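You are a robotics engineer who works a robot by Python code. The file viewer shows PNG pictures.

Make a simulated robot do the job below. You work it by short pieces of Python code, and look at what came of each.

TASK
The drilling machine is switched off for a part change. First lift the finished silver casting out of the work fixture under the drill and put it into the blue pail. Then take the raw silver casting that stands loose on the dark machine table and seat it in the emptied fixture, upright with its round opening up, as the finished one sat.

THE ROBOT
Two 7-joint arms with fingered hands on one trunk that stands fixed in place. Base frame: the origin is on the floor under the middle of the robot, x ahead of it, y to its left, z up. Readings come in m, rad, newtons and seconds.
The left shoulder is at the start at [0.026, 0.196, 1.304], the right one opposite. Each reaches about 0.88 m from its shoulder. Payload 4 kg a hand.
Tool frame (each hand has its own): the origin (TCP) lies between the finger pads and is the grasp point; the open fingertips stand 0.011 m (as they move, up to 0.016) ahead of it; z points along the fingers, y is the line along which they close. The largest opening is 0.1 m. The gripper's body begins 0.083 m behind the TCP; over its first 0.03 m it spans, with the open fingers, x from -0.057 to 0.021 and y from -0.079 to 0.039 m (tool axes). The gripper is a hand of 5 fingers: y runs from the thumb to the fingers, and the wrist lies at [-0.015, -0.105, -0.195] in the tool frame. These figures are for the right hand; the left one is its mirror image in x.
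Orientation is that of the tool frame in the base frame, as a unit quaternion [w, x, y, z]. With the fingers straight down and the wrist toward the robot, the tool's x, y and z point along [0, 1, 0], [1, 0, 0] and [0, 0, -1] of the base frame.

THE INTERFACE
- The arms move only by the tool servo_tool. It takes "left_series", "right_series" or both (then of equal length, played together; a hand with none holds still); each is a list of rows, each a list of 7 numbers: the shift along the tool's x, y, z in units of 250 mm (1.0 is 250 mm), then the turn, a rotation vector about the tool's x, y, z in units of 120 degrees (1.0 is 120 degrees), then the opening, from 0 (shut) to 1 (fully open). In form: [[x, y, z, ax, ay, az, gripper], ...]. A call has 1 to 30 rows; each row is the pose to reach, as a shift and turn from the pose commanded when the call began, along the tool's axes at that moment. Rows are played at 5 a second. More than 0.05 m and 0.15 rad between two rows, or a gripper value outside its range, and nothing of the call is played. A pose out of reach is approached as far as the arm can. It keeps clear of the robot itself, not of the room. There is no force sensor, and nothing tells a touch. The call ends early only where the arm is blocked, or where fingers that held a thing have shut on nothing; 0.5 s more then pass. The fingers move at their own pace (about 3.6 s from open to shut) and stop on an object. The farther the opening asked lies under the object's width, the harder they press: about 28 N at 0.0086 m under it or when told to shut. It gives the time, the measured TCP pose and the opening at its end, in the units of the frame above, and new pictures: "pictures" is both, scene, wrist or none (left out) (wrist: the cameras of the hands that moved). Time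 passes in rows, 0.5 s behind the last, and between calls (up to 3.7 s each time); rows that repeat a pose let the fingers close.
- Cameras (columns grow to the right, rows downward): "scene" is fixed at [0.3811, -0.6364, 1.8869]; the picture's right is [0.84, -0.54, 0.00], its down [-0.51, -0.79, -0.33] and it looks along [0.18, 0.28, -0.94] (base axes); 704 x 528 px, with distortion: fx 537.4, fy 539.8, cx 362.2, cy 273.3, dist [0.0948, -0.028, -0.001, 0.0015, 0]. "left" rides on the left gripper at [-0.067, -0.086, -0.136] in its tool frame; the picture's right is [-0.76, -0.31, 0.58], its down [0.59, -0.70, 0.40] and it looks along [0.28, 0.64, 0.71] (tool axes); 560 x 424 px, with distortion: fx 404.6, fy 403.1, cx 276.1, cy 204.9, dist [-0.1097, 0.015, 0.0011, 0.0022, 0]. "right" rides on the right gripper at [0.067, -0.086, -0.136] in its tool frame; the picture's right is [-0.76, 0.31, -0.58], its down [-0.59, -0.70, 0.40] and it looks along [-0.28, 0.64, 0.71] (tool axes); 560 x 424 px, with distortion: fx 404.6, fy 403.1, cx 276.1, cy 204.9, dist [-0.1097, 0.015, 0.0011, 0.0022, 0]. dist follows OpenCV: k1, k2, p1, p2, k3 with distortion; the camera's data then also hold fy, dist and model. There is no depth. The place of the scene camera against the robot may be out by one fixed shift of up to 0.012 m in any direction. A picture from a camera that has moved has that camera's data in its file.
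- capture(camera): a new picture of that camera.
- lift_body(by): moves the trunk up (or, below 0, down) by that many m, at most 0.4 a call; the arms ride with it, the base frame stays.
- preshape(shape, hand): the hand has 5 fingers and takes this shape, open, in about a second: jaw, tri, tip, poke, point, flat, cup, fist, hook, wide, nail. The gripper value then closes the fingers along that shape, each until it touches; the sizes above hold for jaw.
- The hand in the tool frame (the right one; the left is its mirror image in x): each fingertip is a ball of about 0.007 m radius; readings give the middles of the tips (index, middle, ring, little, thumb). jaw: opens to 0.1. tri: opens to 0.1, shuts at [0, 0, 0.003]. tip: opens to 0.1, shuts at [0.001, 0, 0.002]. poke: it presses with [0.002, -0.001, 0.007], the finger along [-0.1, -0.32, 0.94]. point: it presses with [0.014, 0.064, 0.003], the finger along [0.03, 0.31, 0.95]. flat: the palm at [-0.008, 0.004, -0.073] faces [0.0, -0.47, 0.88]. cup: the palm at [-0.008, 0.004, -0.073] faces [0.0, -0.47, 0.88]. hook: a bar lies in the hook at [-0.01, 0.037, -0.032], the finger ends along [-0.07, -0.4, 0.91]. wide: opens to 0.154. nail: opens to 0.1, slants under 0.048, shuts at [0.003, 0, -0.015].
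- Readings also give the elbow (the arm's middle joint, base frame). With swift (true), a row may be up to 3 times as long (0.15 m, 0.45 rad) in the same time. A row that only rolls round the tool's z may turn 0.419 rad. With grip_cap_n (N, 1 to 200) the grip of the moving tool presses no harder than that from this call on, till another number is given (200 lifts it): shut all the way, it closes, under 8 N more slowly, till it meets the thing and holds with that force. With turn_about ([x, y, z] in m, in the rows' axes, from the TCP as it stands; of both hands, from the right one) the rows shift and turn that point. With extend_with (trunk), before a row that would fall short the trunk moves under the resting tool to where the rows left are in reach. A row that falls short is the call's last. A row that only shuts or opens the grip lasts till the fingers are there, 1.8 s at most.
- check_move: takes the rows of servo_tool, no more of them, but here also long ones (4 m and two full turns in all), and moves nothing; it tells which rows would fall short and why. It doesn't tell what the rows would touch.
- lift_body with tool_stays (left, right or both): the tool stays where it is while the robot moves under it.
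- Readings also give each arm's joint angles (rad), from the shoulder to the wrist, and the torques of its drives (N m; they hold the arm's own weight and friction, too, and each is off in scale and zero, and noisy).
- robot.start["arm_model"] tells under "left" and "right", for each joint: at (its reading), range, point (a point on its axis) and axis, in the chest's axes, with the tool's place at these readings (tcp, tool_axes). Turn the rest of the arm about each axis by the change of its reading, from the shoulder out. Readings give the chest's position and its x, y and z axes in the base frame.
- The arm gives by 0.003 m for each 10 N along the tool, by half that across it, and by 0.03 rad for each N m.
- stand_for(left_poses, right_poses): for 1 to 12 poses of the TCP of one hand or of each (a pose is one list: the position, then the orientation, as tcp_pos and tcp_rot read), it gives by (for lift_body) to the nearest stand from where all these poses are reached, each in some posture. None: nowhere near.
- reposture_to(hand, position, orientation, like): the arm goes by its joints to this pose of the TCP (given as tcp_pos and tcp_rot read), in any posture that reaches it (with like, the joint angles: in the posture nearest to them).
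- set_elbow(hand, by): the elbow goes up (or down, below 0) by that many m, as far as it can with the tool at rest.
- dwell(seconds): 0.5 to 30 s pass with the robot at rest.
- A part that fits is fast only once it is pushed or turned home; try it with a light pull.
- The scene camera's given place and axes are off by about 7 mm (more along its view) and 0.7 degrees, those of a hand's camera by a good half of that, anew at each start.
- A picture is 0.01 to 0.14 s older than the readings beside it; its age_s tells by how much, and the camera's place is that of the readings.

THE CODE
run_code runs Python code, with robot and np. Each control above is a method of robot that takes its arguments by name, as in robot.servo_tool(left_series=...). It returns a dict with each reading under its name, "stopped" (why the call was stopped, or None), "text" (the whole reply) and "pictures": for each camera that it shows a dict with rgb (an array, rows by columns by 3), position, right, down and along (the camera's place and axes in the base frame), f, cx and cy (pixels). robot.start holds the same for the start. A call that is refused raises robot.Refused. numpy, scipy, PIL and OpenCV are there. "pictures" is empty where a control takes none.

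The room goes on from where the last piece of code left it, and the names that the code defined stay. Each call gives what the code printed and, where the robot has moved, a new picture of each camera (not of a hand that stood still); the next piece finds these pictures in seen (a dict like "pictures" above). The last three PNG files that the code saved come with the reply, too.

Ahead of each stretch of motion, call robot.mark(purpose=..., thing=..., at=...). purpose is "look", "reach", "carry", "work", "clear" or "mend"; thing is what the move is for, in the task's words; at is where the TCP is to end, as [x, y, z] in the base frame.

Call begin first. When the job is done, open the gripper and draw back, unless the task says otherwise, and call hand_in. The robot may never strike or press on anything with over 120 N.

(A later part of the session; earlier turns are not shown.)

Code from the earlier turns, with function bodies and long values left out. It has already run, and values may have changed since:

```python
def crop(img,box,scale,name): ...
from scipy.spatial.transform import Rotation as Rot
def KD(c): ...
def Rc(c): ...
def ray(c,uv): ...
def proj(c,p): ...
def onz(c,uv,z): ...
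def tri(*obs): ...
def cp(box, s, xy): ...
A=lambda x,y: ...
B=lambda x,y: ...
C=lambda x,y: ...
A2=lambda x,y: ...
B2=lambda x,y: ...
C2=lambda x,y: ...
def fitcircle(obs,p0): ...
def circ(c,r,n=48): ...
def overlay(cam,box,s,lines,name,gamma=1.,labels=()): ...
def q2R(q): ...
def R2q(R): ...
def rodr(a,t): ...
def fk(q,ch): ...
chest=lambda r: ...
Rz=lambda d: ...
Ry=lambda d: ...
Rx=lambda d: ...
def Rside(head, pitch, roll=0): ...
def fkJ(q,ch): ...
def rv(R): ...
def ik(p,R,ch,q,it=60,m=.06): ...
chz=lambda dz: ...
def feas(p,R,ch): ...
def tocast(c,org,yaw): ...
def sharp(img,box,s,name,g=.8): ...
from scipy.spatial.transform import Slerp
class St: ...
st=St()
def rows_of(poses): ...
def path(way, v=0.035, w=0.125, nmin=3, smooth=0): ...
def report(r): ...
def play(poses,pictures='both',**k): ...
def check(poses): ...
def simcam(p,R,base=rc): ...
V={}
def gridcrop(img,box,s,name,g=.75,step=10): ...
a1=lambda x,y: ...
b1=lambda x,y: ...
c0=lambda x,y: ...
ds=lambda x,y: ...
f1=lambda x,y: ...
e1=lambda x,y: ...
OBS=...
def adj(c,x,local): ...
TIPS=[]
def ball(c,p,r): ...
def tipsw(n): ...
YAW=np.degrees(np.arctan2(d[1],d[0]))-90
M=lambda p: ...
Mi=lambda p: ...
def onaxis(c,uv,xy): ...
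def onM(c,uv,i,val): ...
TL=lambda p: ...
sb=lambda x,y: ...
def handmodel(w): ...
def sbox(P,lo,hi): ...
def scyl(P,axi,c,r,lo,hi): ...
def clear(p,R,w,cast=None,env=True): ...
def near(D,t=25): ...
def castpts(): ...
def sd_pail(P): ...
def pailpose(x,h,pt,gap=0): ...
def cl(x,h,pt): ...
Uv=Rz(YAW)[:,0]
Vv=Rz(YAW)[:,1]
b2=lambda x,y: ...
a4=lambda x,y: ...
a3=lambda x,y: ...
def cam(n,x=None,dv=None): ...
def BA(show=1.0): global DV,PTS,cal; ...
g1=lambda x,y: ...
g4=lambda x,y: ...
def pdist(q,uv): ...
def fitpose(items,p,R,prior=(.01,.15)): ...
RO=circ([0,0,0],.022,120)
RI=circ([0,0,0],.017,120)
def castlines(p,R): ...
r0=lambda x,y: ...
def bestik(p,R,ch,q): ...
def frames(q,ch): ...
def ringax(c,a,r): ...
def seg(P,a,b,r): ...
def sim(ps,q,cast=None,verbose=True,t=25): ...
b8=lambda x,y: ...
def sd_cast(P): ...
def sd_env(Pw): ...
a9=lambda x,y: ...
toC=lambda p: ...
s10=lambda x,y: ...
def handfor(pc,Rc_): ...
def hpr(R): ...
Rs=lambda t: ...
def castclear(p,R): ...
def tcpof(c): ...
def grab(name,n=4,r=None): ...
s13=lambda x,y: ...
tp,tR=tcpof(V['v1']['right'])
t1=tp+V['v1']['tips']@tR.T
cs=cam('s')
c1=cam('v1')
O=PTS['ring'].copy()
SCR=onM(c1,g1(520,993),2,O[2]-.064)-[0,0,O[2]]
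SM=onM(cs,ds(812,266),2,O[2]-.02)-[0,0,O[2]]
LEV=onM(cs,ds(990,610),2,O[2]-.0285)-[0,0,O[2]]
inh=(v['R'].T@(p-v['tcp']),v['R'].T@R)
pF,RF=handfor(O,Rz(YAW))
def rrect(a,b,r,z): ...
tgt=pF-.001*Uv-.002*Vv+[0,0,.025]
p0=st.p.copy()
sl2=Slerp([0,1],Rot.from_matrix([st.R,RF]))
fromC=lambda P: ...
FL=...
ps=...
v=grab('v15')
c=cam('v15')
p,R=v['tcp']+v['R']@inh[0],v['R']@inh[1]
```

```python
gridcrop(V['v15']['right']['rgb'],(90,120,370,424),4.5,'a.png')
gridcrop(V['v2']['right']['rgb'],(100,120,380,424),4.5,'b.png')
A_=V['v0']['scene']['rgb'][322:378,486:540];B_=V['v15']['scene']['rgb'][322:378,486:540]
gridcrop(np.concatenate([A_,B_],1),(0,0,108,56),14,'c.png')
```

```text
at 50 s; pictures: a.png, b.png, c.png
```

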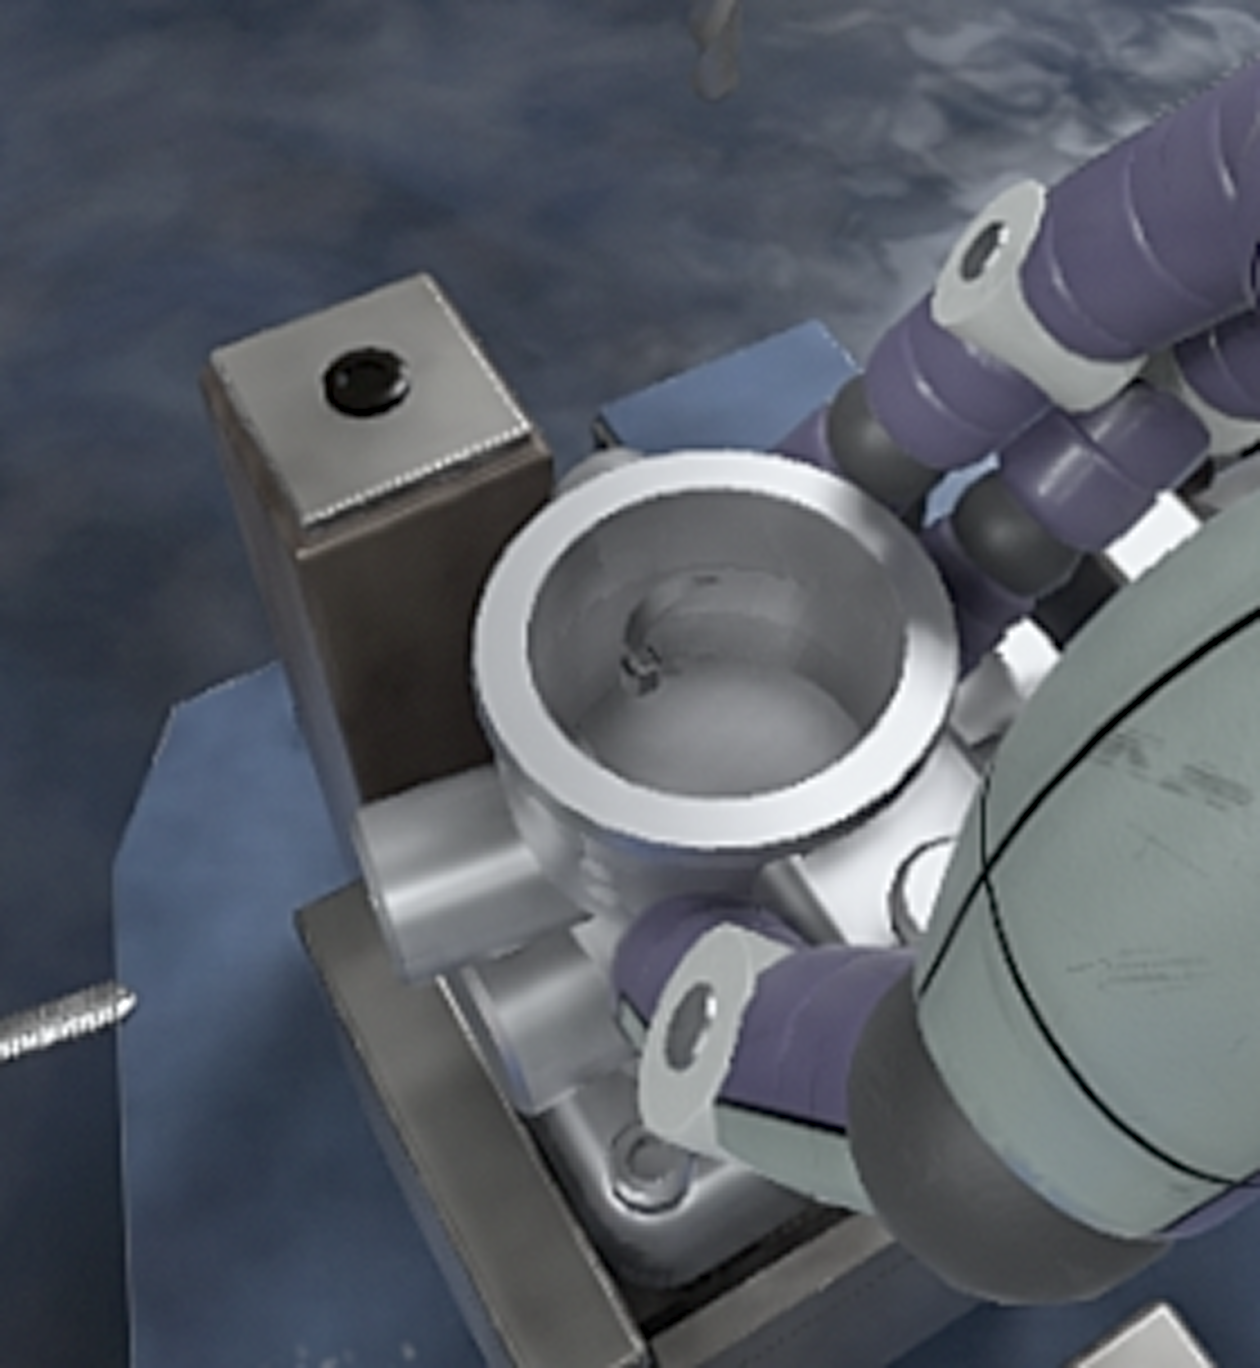

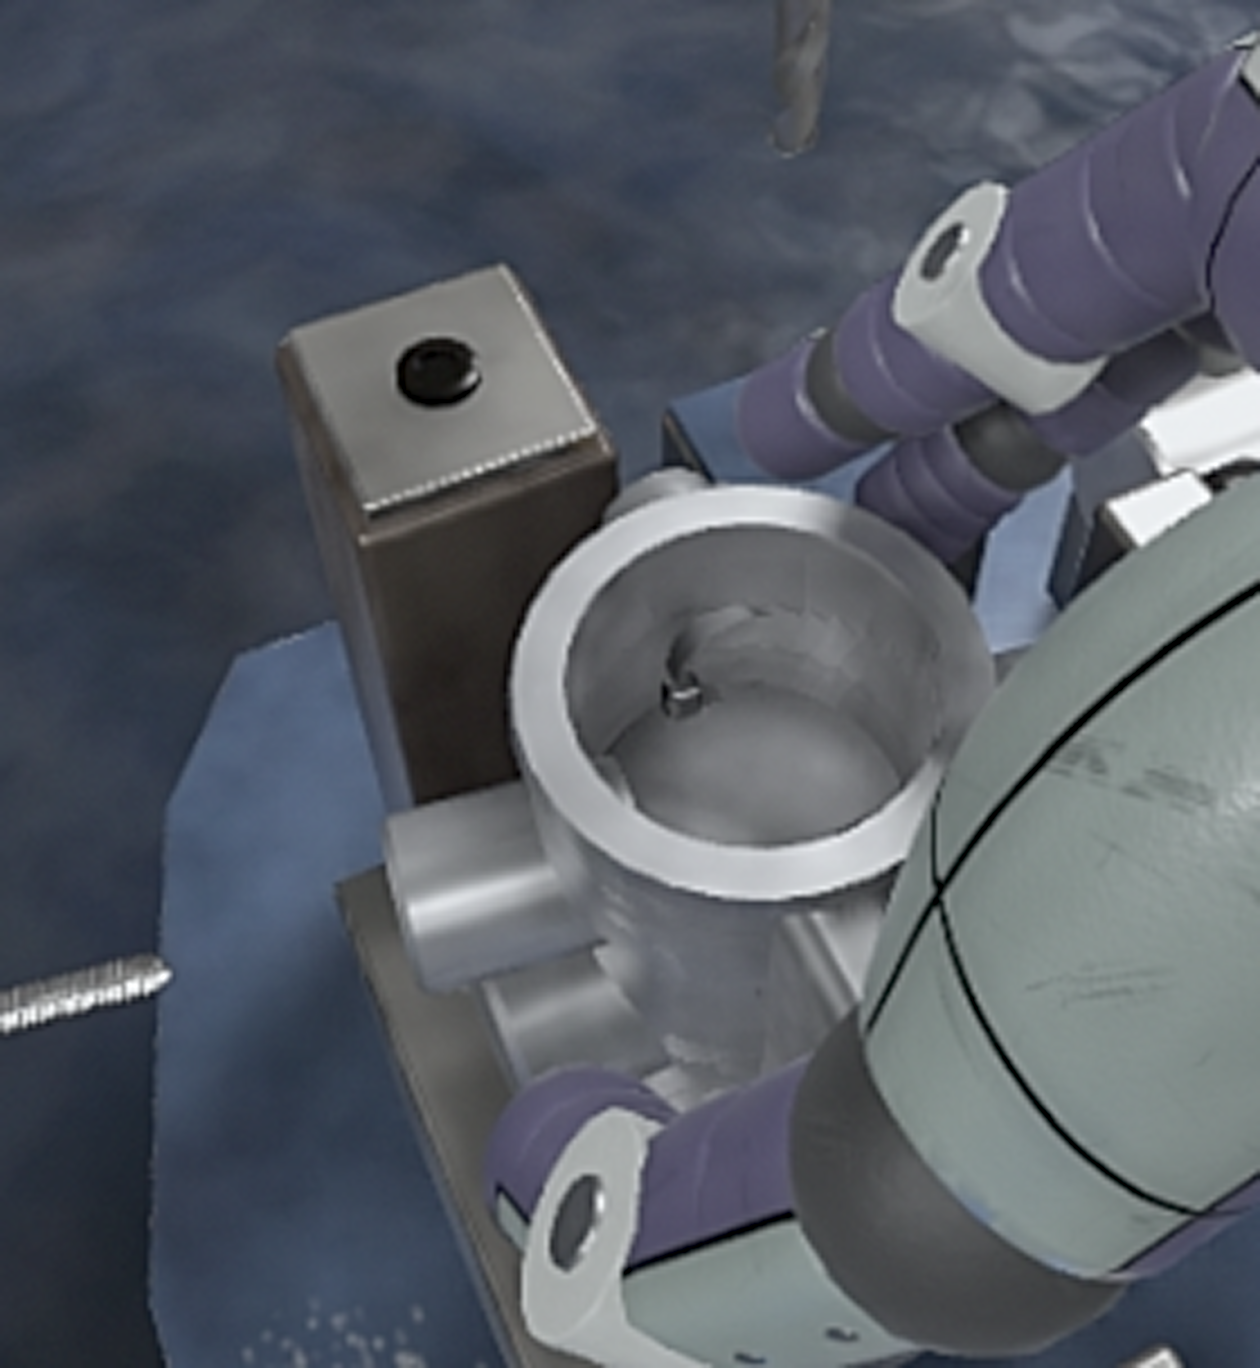

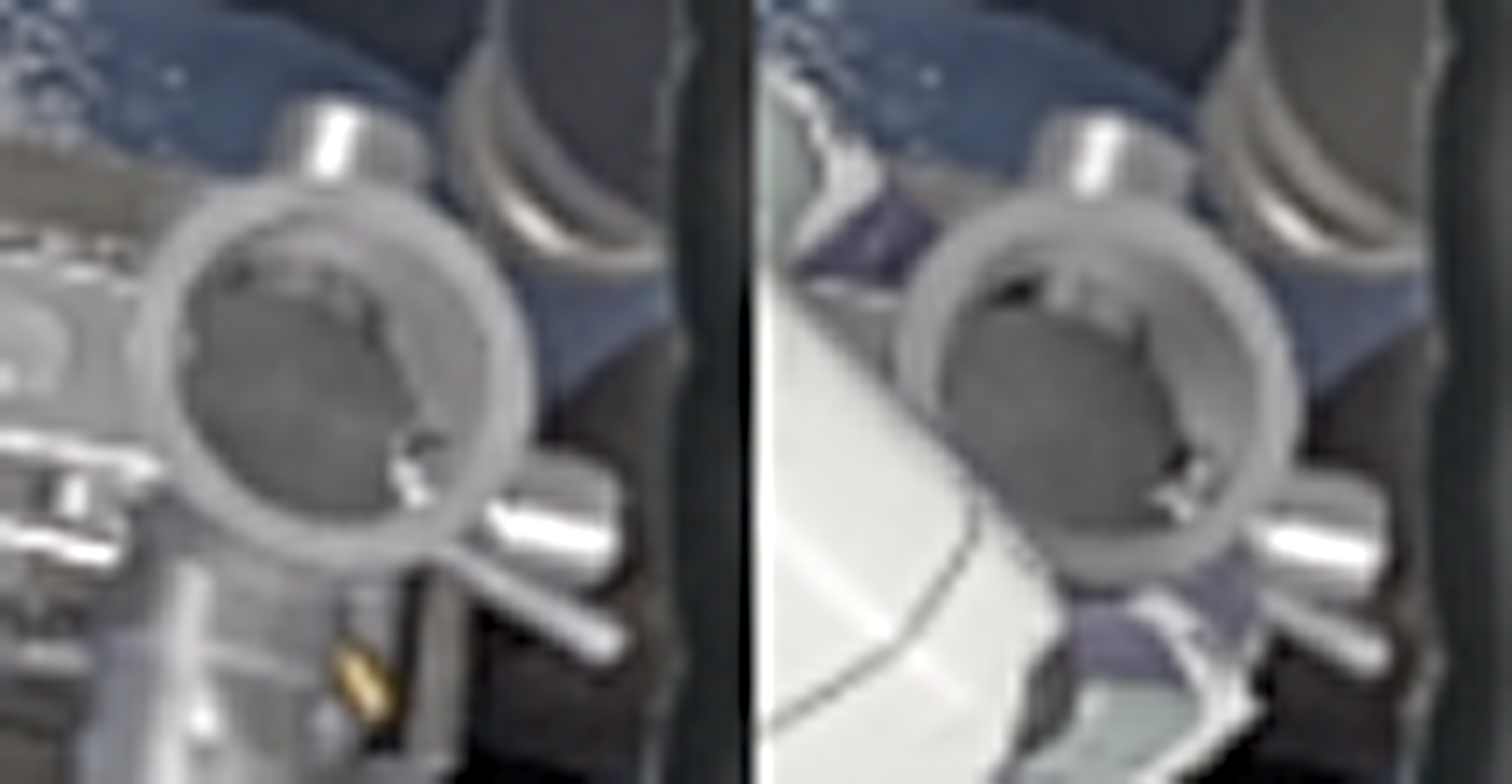

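```python
h15=lambda x,y:cp((90,120),4.5,(x,y));h2=lambda x,y:cp((100,120),4.5,(x,y));k0=lambda x,y:cp((486,322),14,(x,y));k1=lambda x,y:k0(x-756,y)
for k,u in{'w2':(295,913),'post1':(305,520),'post2':(528,427),'post3':(424,274),'hdrill':(135,997),'vdrill':(713,94),'pl2':(173,709),'b4':None,'b3':(1163,1302),'w4':(641,1353)}.items():
    if u: OBS[k]['v15']=h15(*u)
OBS['b3']['v2']=h2(1165,1349);OBS['p3']['v2']=h2(1106,506)
BA();cs=cam('s');c1=cam('v1');c=cam('v15');c2=cam('v2');O=PTS['ring'].copy();print(O)
SCR=onM(c1,g1(520,993),2,O[2]-.064)-[0,0,O[2]]
pa,Ra=fitpose([(c2,RO,[h2(511,690),h2(757,486),h2(765,899),h2(900,530),h2(594,838),h2(585,544)]),(c2,RI,[h2(565,684),h2(756,525),h2(765,846),h2(630,562),h2(890,800)]),(cs,np.zeros(3),k0(332,368))],O,Rz(YAW),(.01,.0005));print('finished',toC(pa))
p,R=fitpose([(c,RO,[h15(475,660),h15(718,450),h15(720,846),h15(958,650),h15(560,497),h15(570,805),h15(870,798)]),(c,RI,[h15(527,650),h15(718,489),h15(718,797),h15(906,650),h15(600,762),h15(600,524)]),(c,SCR,h15(649,1158)),(cs,np.zeros(3),k1(1097,386))],O,Rz(YAW),(.01,np.array([.1,.1,.01])))
print('raw',toC(p),'rot',np.degrees(rv(Rz(YAW).T@R)),'base',toC(p+R@[0,0,-.0925]))
```

```text
cal [-7.4879  0.6683  3.6601  3.6048  0.3364  2.0274  3.679  -1.6617 -0.9578  1.7101 -5.866   1.0546] rms 0.6117267672546551
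v0 [-0.  -0.1  0.1  0.2  0.1 -0.1]
v1 [ 0.1 -0.3 -0.3  1.1 -0.1  0.5]
v13 [-0.1  0.2 -0.3 -0.7 -0.7  0.2]
v15 [ 0.   0.6  0.4 -0.   0.2 -1.4]
v2 [-0.1 -0.  -0.2 -0.6 -1.4 -0.4]
v3 [ 0.7 -0.3  0.1  0.7  1.4 -0.1]
v4 [-0.1  0.2  0.2 -0.7  0.   1. ]
v8 [ 0.  -0.1  0.   0.3  0.2  0.2]
noz [ 0.7149 -0.5039  1.0234] {'s': 0.9, 'v0': 1.6, 'v1': 0.2, 'v4': 0.5}
post2 [ 0.6922 -0.6519  1.0355] {'v1': 1.2, 'v2': 0.2, 'v3': 0.7, 'v4': 0.3, 'v15': 0.4}
pc2 [ 0.4436 -0.6635  0.9082] {'s': 1.6, 'v8': 0.2}
[ 0.6606 -0.6131  1.0563]
res [ 0.2 -0.3 -0.1 -0.4 -1.3 -0.5  0.6  0.1  0.2  0.4  0.3  0.3  0.8]
finished [ 0.0009 -0.0009 -0.0003]
res [-0.2  0.1 -0.1 -0.1  0.1 -0.4 -0.4  0.6 -0.1  0.6  0.6  0.1 -0.2  0.   0.  -0.1  0. ]
raw [ 0.001  -0.002   0.0011] rot [ 0.2393  0.8174 -0.0194] base [-0.0003 -0.0016 -0.0914]
at 50 s; pictures: none, as the robot has not moved
```

```python
pr=st.p+.0015*Vv+[0,0,.003]
robot.mark(purpose='clear',thing='raw silver casting',at=[.53,-.50,1.16])
r=play([(pr,RF,0.),(pr,RF,.68)],pictures='none')
v=grab('v16');c=cam('v16')
overlay(c,(90,120,370,424),4.5,castlines(O,Rz(YAW))[:3]+[([PTS[k]],(255,255,0)) for k in PTS],'a.png',.75)
A_=V['v0']['scene']['rgb'][322:378,486:540];B_=v['scene']['rgb'][322:378,486:540]
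gridcrop(np.concatenate([A_,B_],1),(0,0,108,56),14,'c.png')
```

```text
t 52.0 stopped None tcp [ 0.6549 -0.6099  1.0432] err mm [ 1.1804  2.3555 -0.5326] rot err deg [ 0.1239 -0.2061  0.0611] w 0.0665
 q [0.892, 0.817, -0.506, 1.028, 0.194, -1.222, 1.852] tau [16.89, 9.61, 5.36, 5.05, -0.83, 0.38, 0.05] elbow [0.2333, -0.4368, 1.1658] chest [0.0079, 0.0002, 1.3037]
 tips [[0.0087, 0.0407, 0.0036], [-0.0079, 0.0408, 0.0036], [-0.0241, -0.016, -0.0412], [-0.0334, -0.0161, -0.0497], [-0.0006, -0.0421, 0.0023]]
settled err mm [ 0.7718  2.3716 -0.1341] [-0.018  -0.1888  0.3342]
at 52 s; pictures: scene, right, a.png, c.png
```

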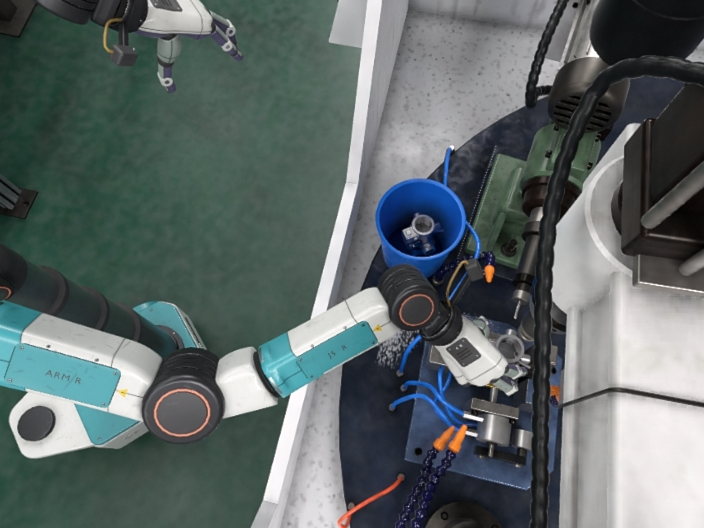

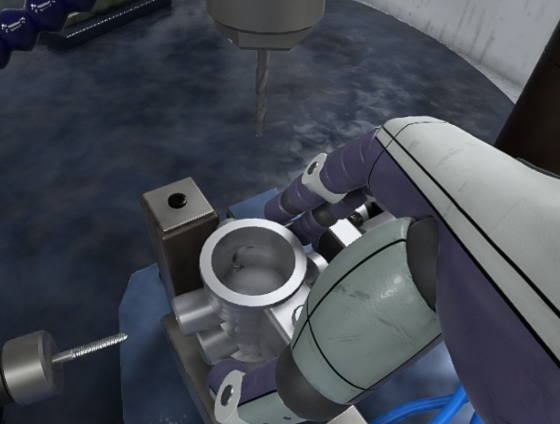

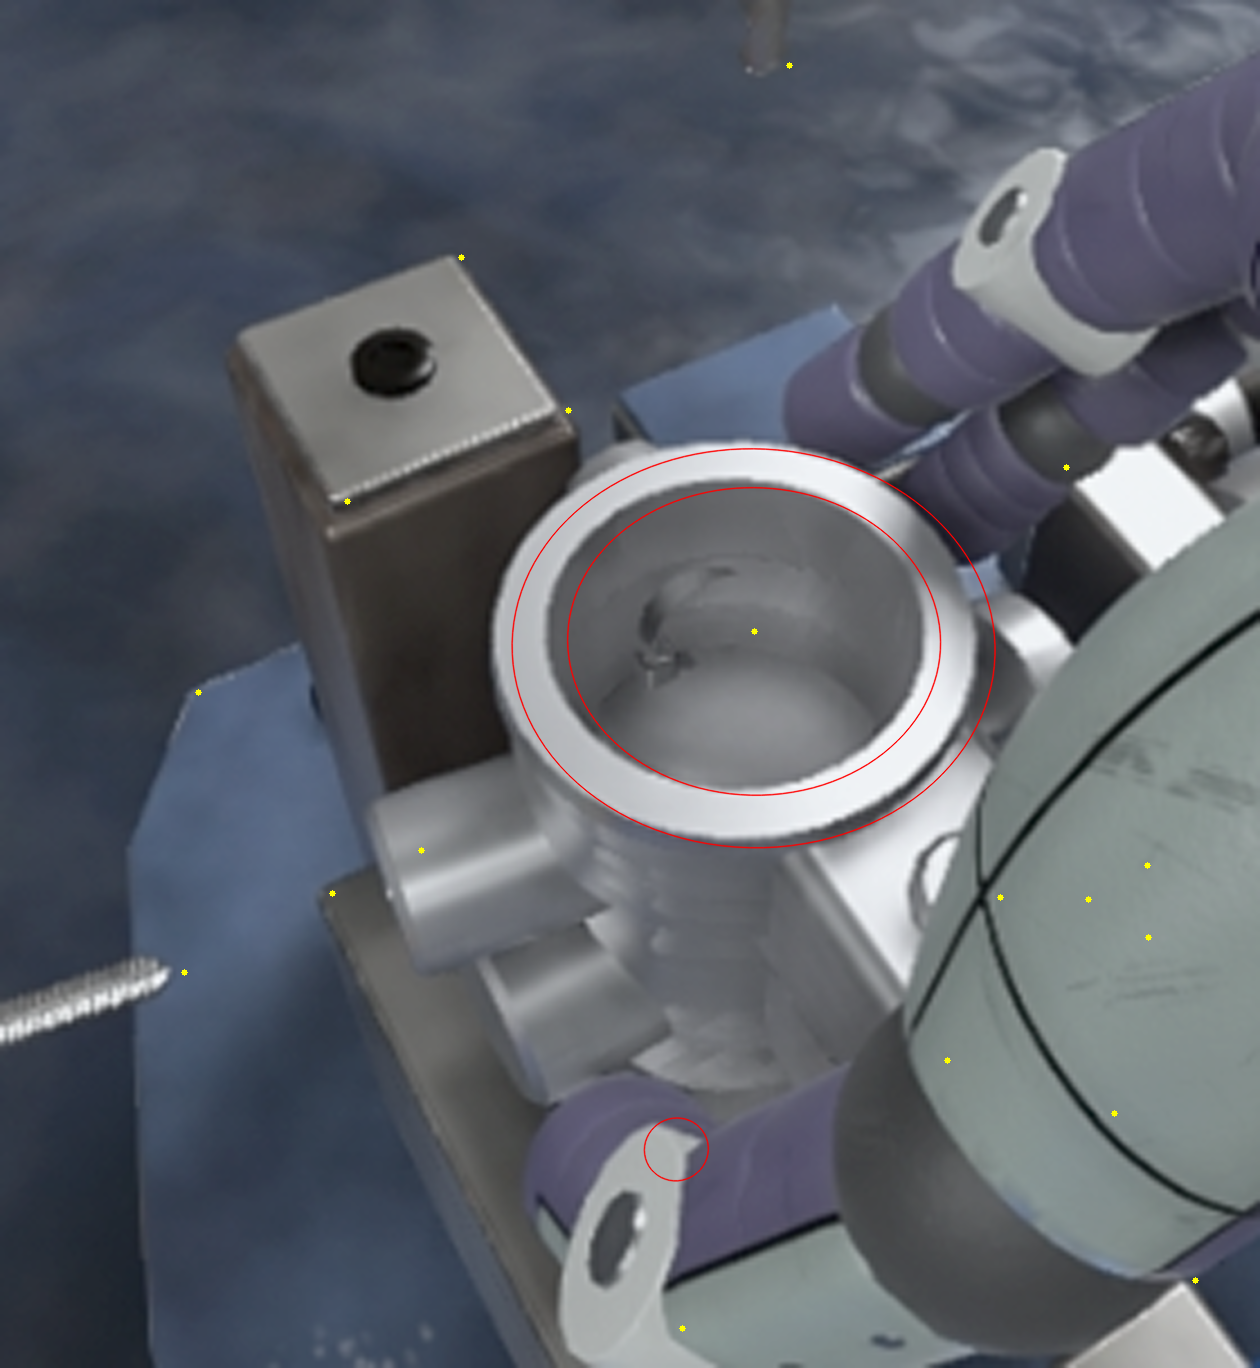

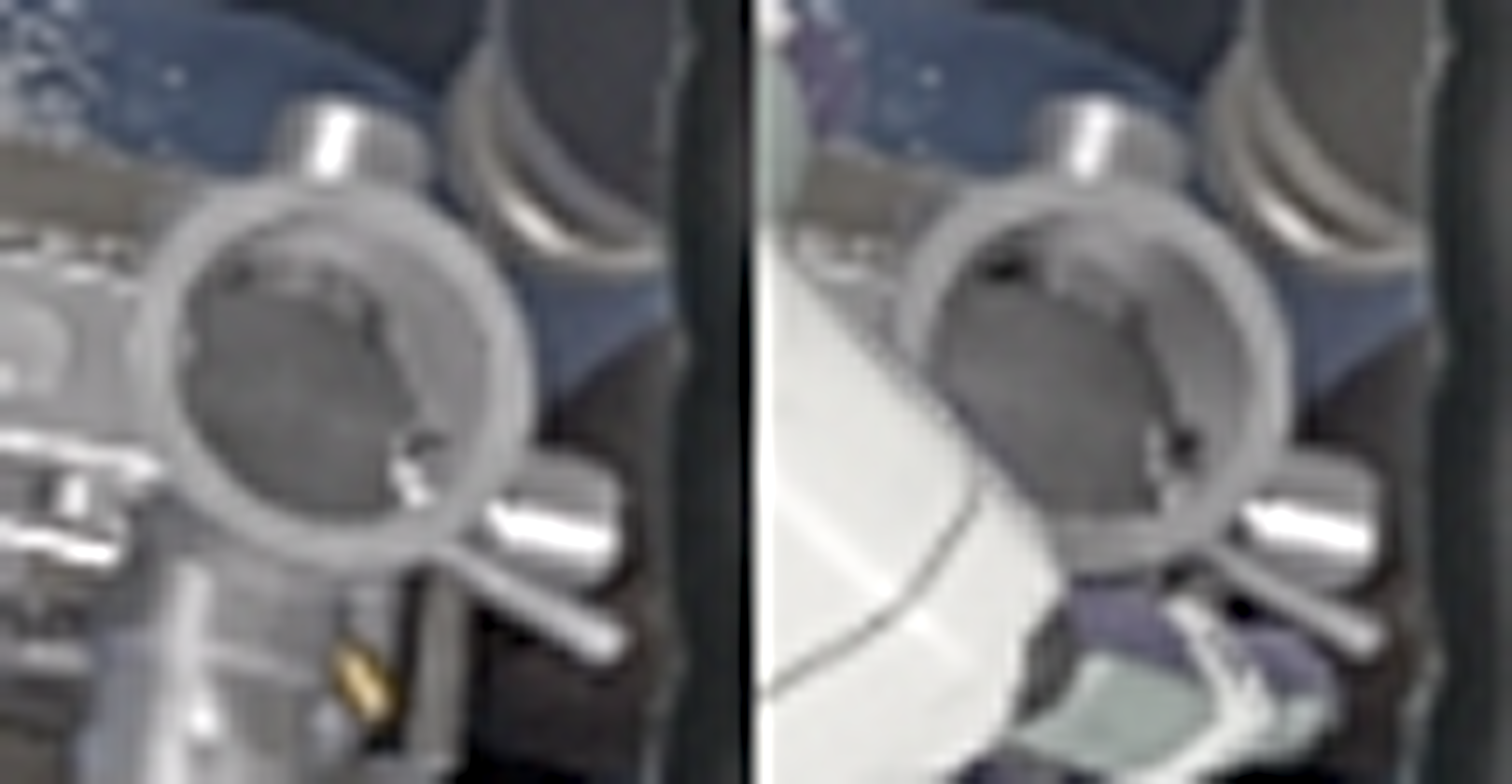

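```python
CF=(O,Rz(YAW));p0=st.p.copy()
ps=path([(p0+[-.009,0,.026],RF,.7),(p0+[-.035,.010,.046],RF,.75),([.53,-.49,1.16],Rside(-8,57),.85)],v=.025)
print([min(clear(p,R,g*.1,CF).items(),key=lambda a:a[1][0]) for p,R,g in ps])
t=robot.check_move(right_series=rows_of(ps))['text'];assert t.startswith('every row'),t
assert min(min(a[0] for a in clear(p,R,g*.1,CF).values()) for p,R,g in ps)>6
r=play(ps,pictures='none')
v=grab('v17');c=cam('v17')
overlay(c,(40,130,260,370),5,castlines(O,Rz(YAW))[:3]+[([PTS[k]],(255,255,0)) for k in PTS],'a.png',.75)
A_=V['v0']['scene']['rgb'][315:400,462:540];B_=v['scene']['rgb'][315:400,462:540]
gridcrop(np.concatenate([A_,B_],1),(0,0,156,85),10,'c.png')
```

```text
[('tube', (10.7, 'idx')), ('lug', (13.7, 'th')), ('lug', (25.0, 'th')), ('lug', (45.0, 'th')), ('chuck', (50.7, 'idx')), ('chuck', (57.9, 'idx')), ('chuck', (70.6, 'idx')), ('chuck', (87.2, 'idx')), ('chuck', (103.9, 'idx')), ('chuck', (115.5, 'idx')), ('chuck', (121.8, 'idx'))]
t 55.2 stopped None tcp [ 0.5307 -0.4909  1.1597] err mm [ 0.7 -0.9 -0.3] rot err deg [ 0.0865 -0.0964  0.0115] w 0.0836
 q [0.705, 1.044, -0.374, 1.888, 0.372, -1.897, 2.059] tau [12.54, 9.89, 6.81, 2.83, -0.87, 0.4, 0.04] elbow [0.1624, -0.489, 1.1804] chest [0.0069, 0.0, 1.3041]
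 tips [[0.0093, 0.0488, 0.0017], [-0.0087, 0.0486, 0.0044], [-0.0241, -0.016, -0.0412], [-0.0334, -0.0161, -0.0497], [0.0001, -0.0495, 0.0032]]
settled err mm [-0.306   0.6211 -0.2084] [-0.0586  0.0623  0.2648]
at 55 s; pictures: scene, right, a.png, c.png
```

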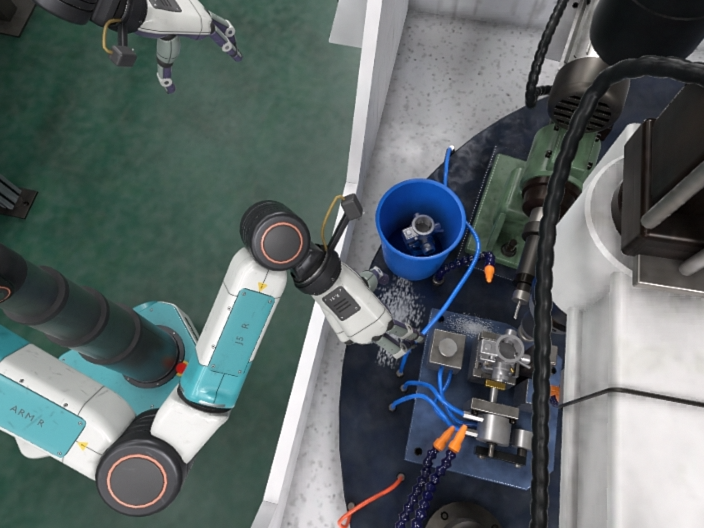

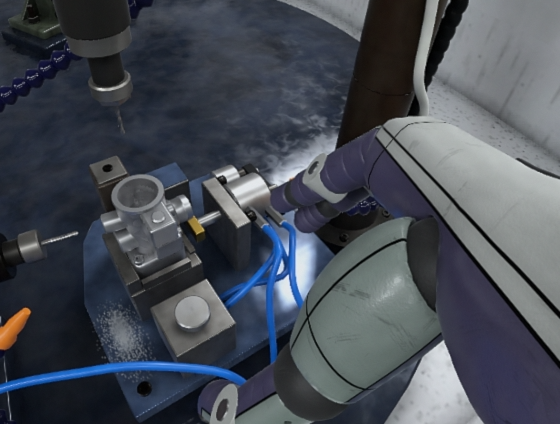

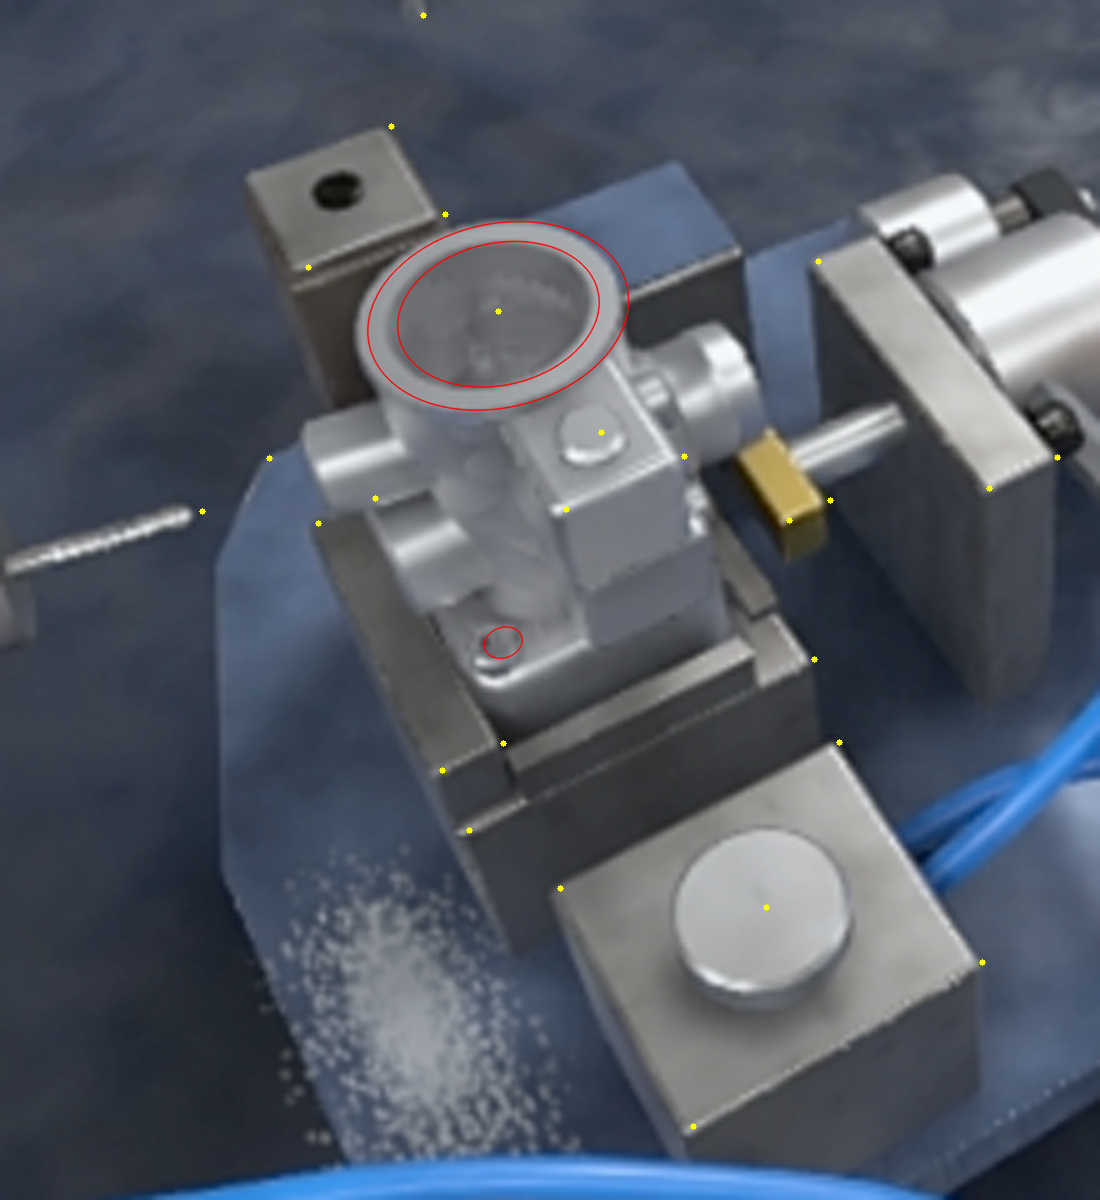

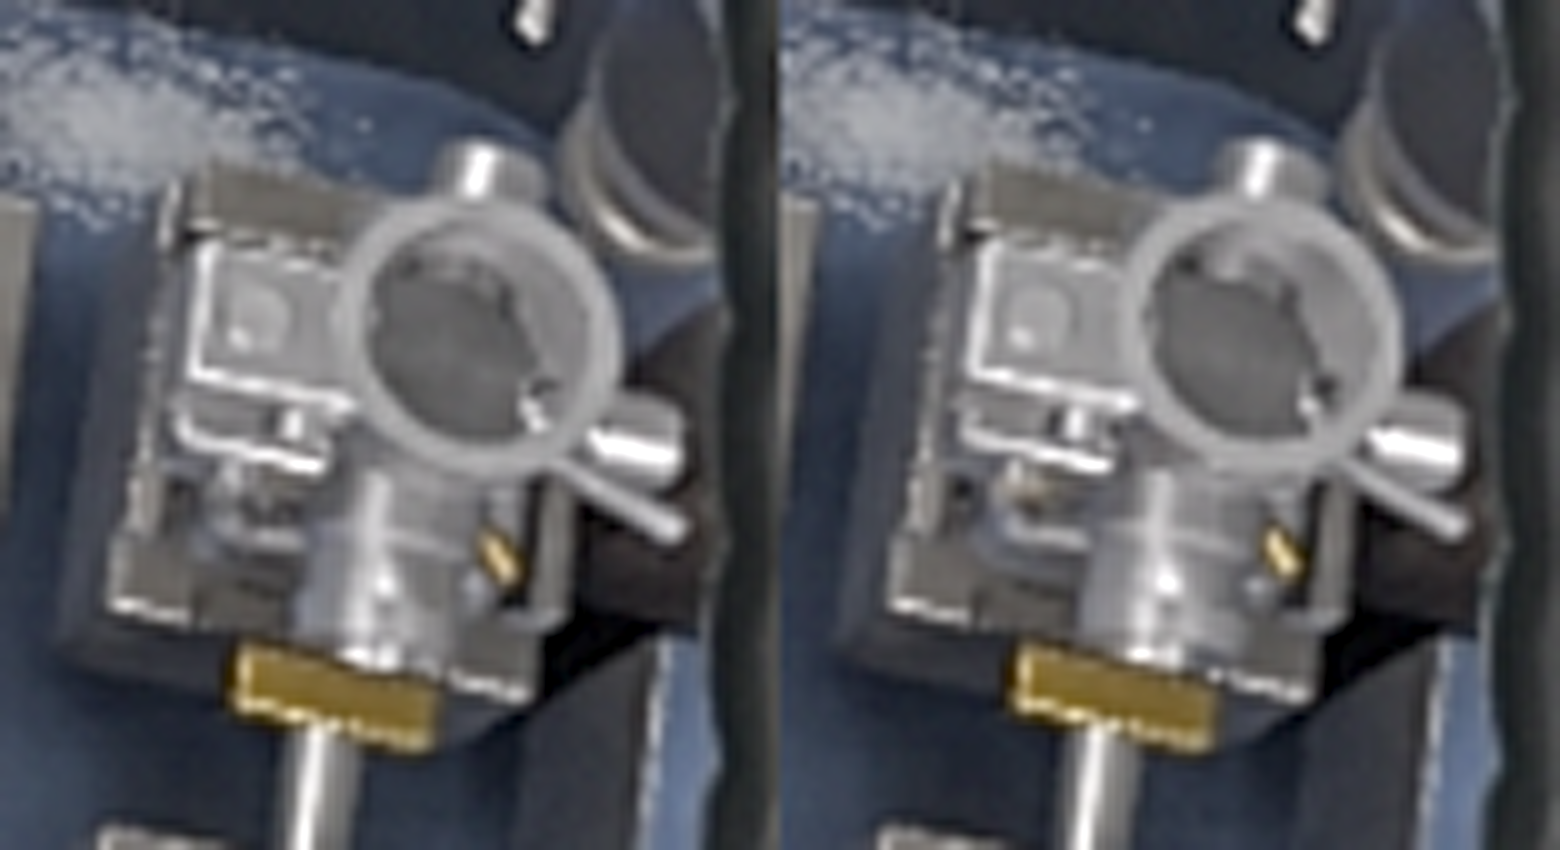

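Request:
hand_in()

```text
Handed in.
```

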